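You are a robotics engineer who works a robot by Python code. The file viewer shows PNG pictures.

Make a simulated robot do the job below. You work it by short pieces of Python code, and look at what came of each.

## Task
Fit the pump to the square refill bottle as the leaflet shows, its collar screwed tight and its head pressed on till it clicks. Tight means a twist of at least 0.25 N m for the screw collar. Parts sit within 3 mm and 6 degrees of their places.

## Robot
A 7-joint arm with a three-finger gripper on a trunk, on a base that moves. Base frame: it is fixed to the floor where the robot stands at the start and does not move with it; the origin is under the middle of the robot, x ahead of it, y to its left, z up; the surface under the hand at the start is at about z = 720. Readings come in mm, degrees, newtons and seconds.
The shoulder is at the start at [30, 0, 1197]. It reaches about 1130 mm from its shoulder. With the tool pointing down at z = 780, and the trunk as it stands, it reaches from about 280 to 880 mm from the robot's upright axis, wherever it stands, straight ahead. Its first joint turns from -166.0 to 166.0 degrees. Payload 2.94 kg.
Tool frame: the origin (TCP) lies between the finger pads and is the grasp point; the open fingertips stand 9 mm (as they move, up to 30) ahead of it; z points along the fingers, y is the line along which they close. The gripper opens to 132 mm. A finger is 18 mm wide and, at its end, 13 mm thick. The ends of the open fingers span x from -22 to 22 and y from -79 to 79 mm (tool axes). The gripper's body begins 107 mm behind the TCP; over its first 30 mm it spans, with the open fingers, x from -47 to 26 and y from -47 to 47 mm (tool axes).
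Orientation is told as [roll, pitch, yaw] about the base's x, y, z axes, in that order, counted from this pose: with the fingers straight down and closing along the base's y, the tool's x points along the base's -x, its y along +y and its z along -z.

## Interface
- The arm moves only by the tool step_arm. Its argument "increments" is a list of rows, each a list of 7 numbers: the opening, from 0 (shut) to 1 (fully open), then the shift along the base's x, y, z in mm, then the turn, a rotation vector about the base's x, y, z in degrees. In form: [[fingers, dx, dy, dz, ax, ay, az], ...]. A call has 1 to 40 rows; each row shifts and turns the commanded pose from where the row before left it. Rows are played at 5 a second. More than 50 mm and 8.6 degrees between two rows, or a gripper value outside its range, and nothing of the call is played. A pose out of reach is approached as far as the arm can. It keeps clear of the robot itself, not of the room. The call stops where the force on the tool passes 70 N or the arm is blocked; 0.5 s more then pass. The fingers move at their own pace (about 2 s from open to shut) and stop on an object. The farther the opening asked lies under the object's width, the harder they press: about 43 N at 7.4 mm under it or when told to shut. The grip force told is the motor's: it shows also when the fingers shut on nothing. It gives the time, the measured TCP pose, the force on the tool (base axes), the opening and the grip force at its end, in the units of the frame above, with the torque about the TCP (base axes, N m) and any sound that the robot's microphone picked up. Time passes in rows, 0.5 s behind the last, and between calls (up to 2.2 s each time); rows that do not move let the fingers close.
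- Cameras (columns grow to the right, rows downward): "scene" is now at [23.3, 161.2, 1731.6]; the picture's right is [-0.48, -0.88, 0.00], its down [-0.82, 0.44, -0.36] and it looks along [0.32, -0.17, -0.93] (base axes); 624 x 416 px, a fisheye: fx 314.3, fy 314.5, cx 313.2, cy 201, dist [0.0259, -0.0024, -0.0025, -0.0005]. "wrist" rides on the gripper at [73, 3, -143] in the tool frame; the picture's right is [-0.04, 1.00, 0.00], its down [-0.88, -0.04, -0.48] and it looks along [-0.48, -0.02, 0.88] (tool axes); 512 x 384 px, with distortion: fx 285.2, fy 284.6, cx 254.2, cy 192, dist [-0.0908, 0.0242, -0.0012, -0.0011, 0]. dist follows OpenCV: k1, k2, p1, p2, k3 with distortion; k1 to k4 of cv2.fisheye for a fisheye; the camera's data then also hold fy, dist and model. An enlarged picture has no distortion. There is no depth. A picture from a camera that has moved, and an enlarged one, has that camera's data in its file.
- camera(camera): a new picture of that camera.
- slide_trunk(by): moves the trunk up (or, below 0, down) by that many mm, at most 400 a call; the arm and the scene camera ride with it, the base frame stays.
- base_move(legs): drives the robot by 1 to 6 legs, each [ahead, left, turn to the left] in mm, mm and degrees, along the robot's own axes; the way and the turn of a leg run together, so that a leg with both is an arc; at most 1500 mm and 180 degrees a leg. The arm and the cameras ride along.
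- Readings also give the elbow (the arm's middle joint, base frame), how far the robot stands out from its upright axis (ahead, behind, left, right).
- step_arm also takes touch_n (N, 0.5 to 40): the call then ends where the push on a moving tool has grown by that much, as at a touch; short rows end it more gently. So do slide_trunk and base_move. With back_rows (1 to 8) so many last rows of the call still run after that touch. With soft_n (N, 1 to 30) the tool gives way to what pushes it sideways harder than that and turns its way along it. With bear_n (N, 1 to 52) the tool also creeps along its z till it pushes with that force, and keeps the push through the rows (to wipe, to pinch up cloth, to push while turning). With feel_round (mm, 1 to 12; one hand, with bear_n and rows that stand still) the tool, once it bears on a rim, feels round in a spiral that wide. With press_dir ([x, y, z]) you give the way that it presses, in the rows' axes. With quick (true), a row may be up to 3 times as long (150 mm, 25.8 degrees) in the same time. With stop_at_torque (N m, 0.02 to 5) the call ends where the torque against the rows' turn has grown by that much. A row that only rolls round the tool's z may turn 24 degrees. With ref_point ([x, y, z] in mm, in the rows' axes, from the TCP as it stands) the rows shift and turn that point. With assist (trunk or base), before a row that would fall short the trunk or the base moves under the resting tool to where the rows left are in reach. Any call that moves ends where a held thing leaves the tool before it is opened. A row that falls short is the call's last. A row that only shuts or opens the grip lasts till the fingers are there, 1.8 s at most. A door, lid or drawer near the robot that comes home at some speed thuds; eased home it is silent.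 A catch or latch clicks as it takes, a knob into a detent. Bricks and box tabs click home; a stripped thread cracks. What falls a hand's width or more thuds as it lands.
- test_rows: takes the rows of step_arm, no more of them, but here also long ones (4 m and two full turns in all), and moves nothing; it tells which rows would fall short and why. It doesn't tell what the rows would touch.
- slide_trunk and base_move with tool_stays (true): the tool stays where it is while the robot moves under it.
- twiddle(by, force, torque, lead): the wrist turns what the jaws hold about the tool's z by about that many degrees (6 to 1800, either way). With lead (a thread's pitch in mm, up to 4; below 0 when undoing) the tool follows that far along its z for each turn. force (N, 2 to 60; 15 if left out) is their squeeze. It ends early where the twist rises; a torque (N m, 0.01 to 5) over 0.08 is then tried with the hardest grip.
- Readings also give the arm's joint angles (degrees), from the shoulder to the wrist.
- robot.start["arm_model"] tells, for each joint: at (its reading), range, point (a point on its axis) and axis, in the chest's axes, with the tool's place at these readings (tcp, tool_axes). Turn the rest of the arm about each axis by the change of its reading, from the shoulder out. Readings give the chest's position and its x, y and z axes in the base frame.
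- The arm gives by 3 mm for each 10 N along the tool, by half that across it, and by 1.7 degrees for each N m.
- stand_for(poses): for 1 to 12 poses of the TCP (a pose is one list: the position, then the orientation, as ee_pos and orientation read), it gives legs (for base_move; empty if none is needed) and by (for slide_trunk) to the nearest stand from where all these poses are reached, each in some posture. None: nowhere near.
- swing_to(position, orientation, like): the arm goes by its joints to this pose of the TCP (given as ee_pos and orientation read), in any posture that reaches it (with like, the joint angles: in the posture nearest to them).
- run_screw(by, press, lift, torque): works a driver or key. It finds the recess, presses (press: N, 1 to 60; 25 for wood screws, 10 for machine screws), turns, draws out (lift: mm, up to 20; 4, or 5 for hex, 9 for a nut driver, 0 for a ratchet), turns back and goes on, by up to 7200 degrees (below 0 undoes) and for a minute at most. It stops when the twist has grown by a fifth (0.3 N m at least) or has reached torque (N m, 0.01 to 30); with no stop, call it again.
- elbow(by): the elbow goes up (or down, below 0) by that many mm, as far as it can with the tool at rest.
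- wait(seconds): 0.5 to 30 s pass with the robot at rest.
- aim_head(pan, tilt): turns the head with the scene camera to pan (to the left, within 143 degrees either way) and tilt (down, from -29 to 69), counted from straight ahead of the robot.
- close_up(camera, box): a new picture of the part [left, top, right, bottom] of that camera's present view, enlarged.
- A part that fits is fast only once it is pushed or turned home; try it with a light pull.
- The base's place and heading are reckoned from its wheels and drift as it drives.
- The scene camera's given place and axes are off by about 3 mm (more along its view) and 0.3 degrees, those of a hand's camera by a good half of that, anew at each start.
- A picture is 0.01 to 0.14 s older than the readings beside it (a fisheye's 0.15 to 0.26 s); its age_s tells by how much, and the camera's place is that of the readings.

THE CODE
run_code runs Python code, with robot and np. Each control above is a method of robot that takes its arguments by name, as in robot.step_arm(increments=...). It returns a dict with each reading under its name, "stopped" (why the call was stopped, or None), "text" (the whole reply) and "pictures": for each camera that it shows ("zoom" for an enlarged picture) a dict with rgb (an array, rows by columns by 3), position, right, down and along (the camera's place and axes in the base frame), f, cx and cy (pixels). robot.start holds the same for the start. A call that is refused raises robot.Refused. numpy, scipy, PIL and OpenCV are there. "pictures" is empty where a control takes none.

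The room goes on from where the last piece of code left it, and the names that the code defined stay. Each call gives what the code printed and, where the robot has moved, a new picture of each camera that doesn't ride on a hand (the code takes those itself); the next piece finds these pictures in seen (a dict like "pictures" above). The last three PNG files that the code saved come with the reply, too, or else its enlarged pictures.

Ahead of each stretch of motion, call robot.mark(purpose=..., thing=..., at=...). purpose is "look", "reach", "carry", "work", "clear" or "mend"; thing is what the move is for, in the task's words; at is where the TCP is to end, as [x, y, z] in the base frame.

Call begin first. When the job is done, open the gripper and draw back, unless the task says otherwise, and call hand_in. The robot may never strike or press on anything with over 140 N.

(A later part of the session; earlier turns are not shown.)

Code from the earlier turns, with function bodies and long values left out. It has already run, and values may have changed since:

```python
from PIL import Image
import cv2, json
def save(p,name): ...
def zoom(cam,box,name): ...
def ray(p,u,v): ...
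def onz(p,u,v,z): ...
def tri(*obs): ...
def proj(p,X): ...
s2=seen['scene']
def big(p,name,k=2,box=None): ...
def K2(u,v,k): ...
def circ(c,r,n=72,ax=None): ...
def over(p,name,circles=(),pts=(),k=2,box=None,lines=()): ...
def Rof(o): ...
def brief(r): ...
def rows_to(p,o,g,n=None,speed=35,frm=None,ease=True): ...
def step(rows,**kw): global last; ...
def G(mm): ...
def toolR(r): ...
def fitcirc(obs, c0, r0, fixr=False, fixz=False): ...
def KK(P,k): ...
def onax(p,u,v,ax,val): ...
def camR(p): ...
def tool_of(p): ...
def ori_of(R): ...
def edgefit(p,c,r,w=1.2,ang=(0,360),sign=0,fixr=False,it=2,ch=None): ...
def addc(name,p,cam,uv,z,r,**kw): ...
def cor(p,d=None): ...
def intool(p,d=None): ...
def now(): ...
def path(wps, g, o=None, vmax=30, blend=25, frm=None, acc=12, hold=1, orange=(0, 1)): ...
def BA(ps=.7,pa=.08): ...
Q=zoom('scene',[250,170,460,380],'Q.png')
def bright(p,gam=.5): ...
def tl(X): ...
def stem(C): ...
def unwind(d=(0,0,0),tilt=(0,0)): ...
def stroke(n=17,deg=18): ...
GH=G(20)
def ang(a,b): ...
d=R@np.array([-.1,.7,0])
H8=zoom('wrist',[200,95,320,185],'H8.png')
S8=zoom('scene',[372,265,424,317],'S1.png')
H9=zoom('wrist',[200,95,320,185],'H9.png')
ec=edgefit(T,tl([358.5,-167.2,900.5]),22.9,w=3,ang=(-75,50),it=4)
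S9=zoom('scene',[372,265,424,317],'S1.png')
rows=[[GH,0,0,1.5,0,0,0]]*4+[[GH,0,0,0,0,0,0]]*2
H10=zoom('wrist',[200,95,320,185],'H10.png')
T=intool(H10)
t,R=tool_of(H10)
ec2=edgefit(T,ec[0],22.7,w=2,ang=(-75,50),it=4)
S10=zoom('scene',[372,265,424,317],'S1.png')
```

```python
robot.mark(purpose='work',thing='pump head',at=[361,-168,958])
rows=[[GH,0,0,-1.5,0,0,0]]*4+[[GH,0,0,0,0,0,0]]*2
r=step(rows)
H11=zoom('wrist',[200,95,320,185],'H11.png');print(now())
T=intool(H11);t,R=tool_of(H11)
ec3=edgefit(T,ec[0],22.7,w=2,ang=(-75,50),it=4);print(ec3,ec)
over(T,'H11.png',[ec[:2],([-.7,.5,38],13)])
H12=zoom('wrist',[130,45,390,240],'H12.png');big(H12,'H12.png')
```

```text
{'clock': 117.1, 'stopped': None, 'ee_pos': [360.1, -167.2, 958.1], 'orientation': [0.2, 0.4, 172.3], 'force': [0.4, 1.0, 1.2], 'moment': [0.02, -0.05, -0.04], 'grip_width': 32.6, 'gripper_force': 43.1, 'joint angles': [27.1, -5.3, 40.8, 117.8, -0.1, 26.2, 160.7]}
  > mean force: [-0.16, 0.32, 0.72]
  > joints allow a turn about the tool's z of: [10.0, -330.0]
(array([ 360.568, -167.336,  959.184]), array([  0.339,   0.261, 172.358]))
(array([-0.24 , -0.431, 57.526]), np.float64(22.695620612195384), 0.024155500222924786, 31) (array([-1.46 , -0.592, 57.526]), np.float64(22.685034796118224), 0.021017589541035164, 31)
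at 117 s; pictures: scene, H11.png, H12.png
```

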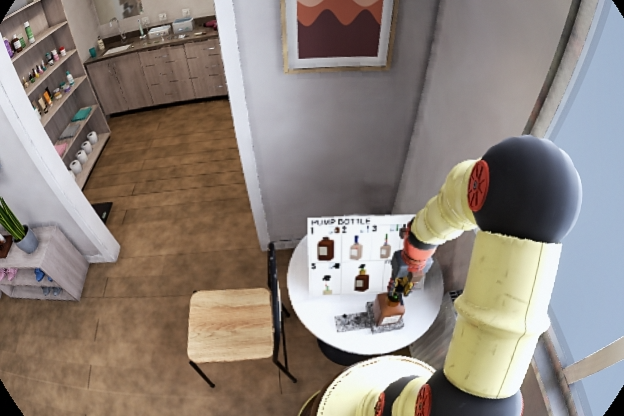

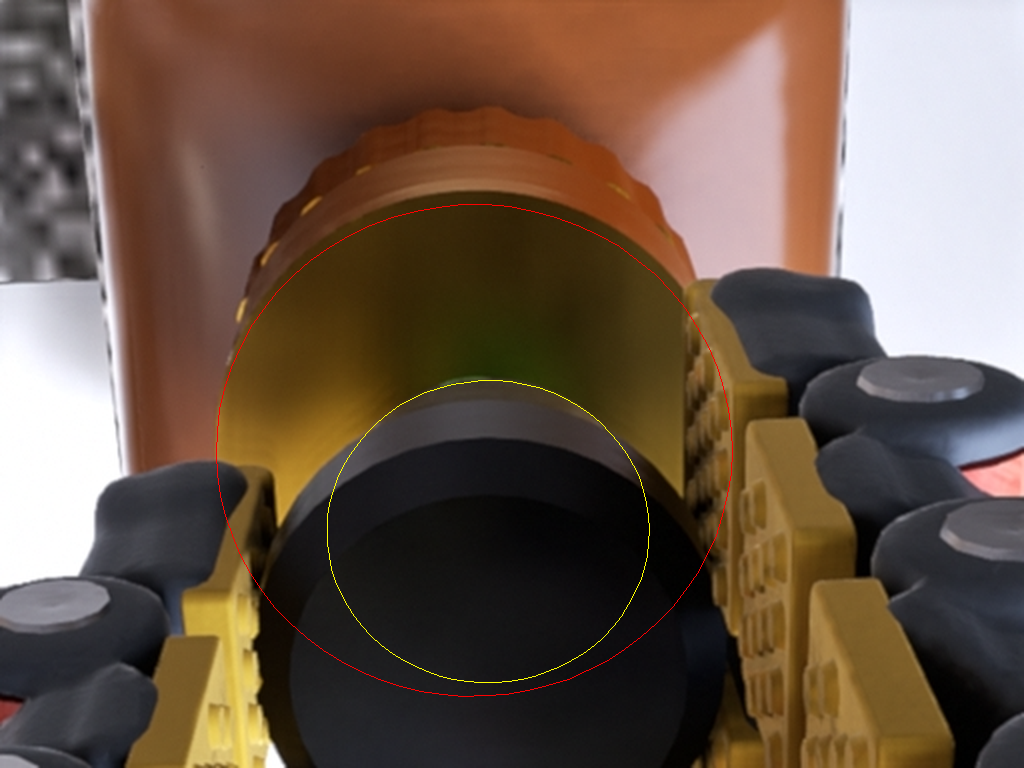

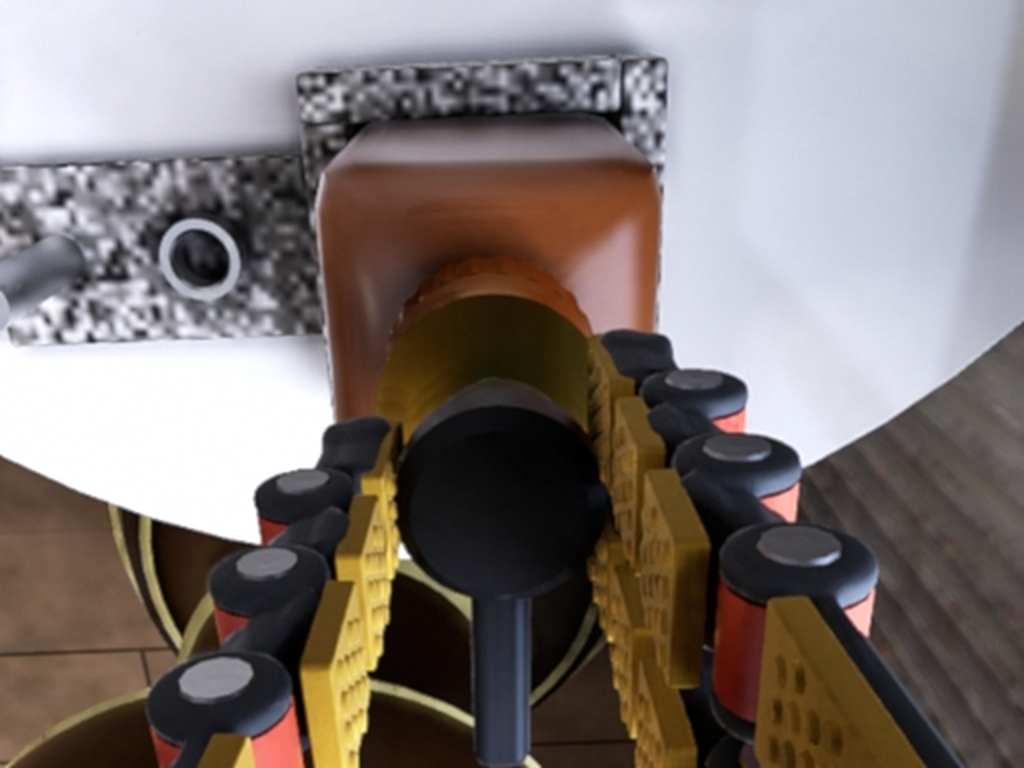

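```python
robot.mark(purpose='clear',thing='pump head',at=[360,-167,1075])
r=step([[G(56),0,0,0,0,0,0]])
cur=now()
r=step(path([cur[0]+[0,0,116]],G(90),frm=cur,vmax=28,acc=8))
F1=zoom('wrist',[180,50,340,170],'F1.png');big(F1,'F1.png');print(now())
F2=zoom('scene',[368,275,424,335],'F2.png');big(F2,'F2.png',1.5)
F3=zoom('scene',[270,190,460,370],'F3.png')
```

```text
{'clock': 118.1, 'stopped': None, 'ee_pos': [359.5, -167.9, 956.6], 'orientation': [0.2, 0.3, 172.3], 'force': [-0.8, 0.5, 0.1], 'moment': [0.02, 0.0, 0.0], 'grip_width': 56.0, 'gripper_force': 0.2, 'joint angles': [27.1, -5.3, 40.9, 117.8, -0.1, 26.2, 160.8]}
  > mean force: [0.11, -0.13, 1.06]
  > joints allow a turn about the tool's z of: [10.0, -330.0]
{'clock': 120.0, 'stopped': None, 'ee_pos': [359.3, -168.8, 1073.6], 'orientation': [0.3, 0.3, 172.3], 'force': [-0.3, 0.5, -0.2], 'moment': [0.03, 0.02, 0.0], 'grip_width': 90.1, 'gripper_force': 0.1, 'joint angles': [27.1, -14.0, 31.5, 119.2, -0.1, 42.9, 160.8]}
  > joints allow a turn about the tool's z of: [10.0, -330.0]
(array([ 359.405, -168.949, 1074.323]), array([  0.343,   0.23 , 172.29 ]))
at 120 s; pictures: scene, F1.png, F2.png, F3.png
```

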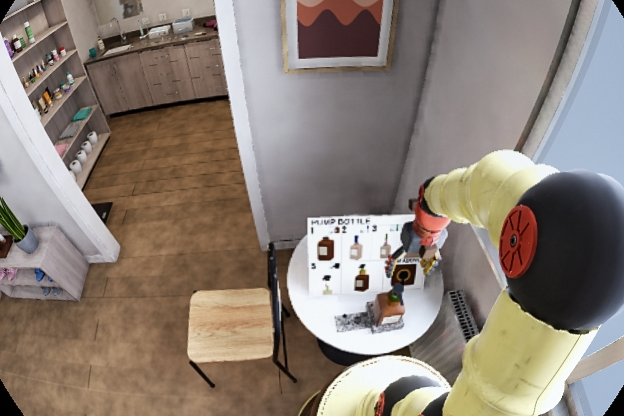

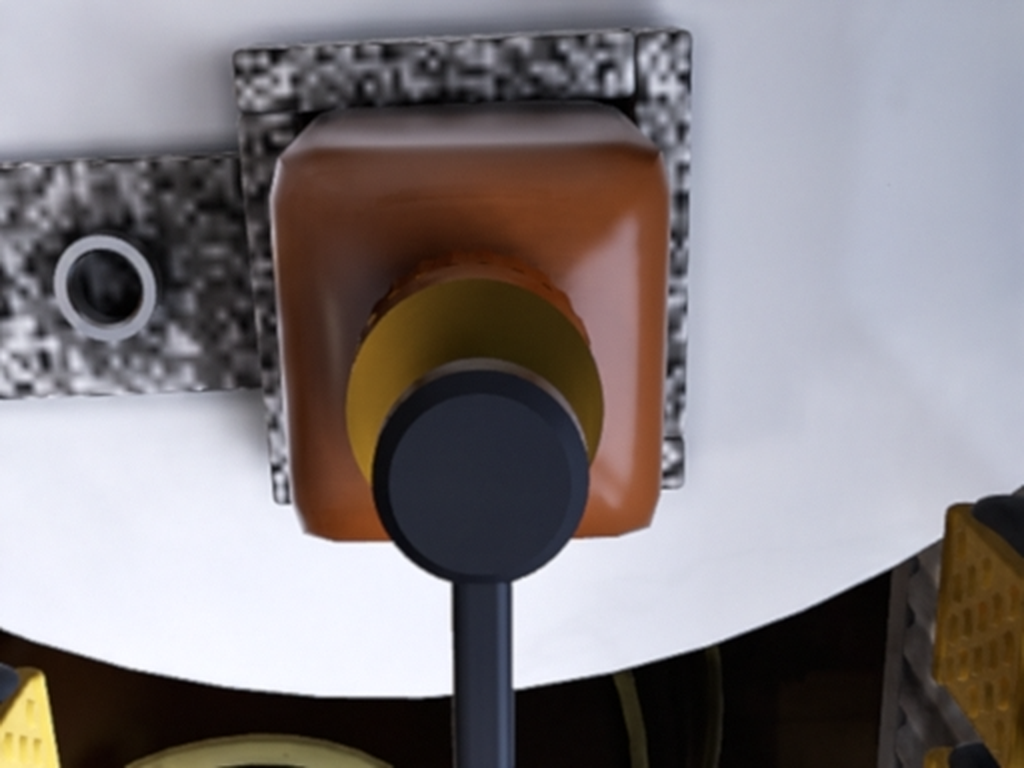

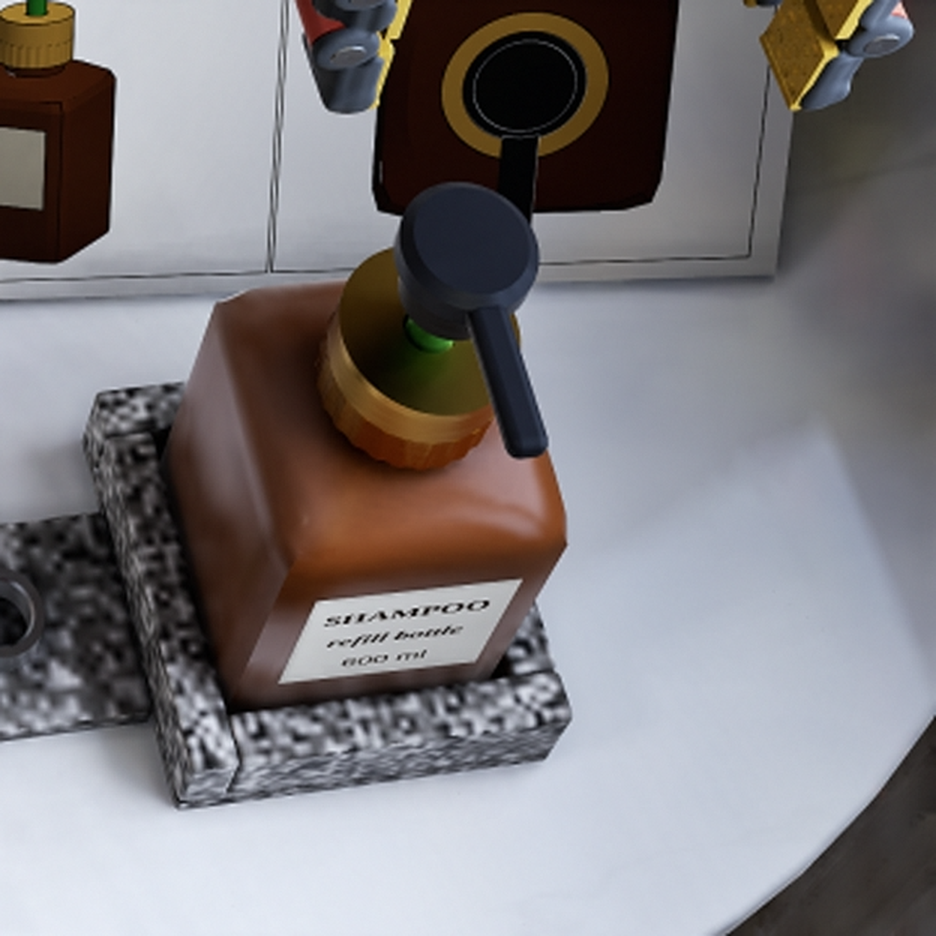

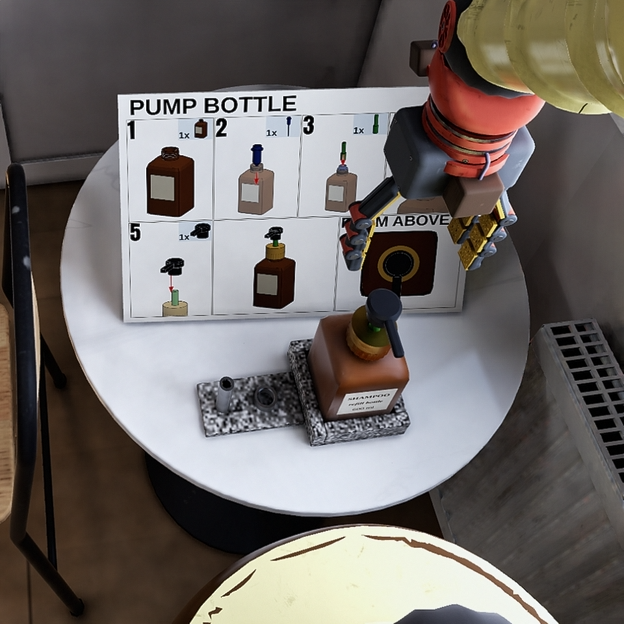

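```python
cF=cor(F1)
eh=edgefit(cF,onz(cF,*K2(481,482,2),947),14,w=.7);ecl=edgefit(cF,onz(cF,*K2(476,409,2),899.5),22.9,w=.8,ang=(-110,90));print(eh,ecl)
print('nozzle',ang(eh[0],onz(cF,*K2(484.5,760,2),941))-180,'bottle',ang(onz(cF,*K2(335,541,2),850),onz(cF,*K2(618,536,2),850))+90)
L2=zoom('scene',[346,260,378,294],'L2.png')
TLc=onz(s2,307,217,980);TRc=onz(s2,433,214,980);BLc=onz(Q,*K2(340,659,2),724)
ex=(TRc-TLc)/np.linalg.norm(TRc-TLc);ey=BLc-TLc;ey-=ex*(ey@ex);ey/=np.linalg.norm(ey)
U,Vv=np.meshgrid(np.arange(130,250,.125),np.arange(160,295,.125))
q=proj(L2,(TLc+U.reshape(-1,1)*ex+Vv.reshape(-1,1)*ey)).reshape(*U.shape,2).astype(np.float32)
Image.fromarray(cv2.remap(bright(L2,.6)['rgb'],q[...,0],q[...,1],cv2.INTER_CUBIC)).save('L2.png')
```

```text
(array([ 357.804, -168.567,  947.   ]), np.float64(14.083588261008424), 0.03833835075392855, 89) (array([ 358.398, -168.108,  899.5  ]), np.float64(22.964834806196684), 0.05208755505641882, 48)
nozzle -9.188711984113496 bottle -9.363955006672114
at 120 s; pictures: L2.png
```

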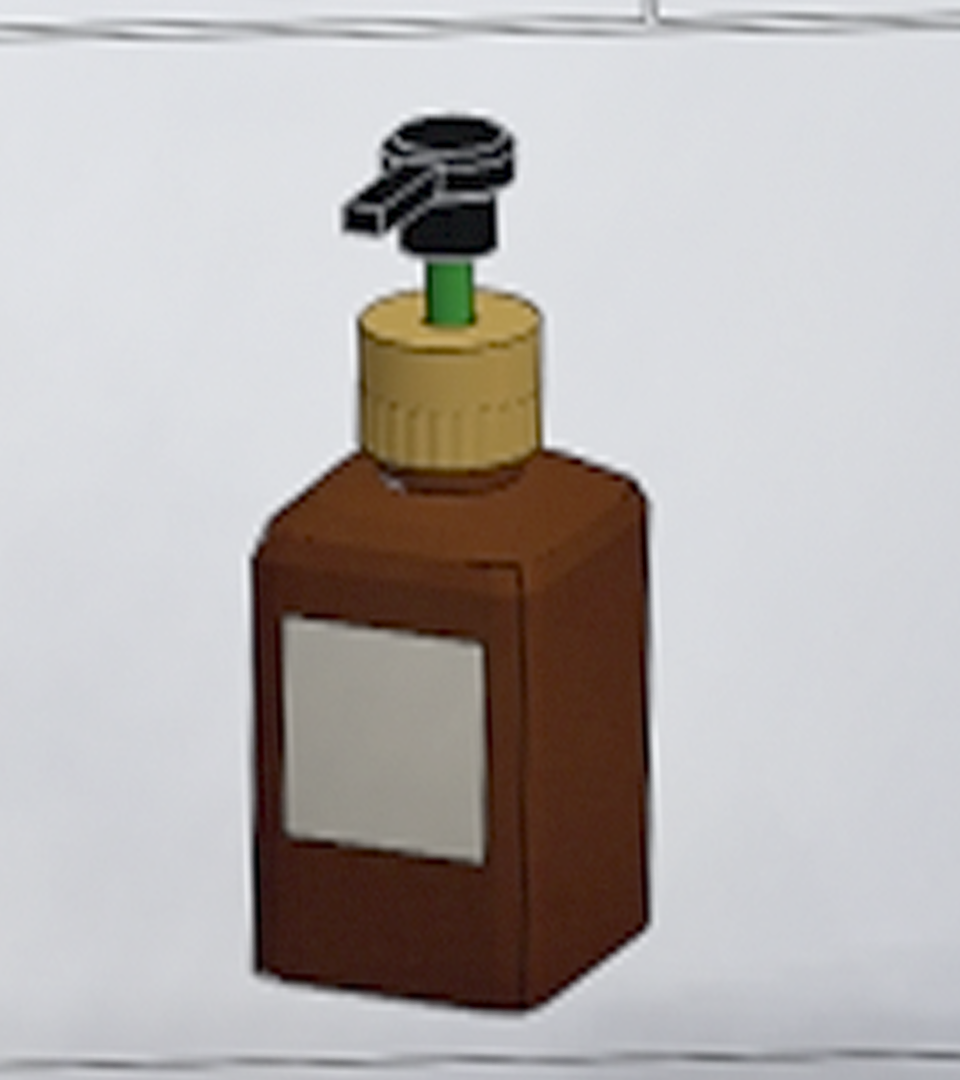

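Request:
hand_in()

```text
Handed in.
```

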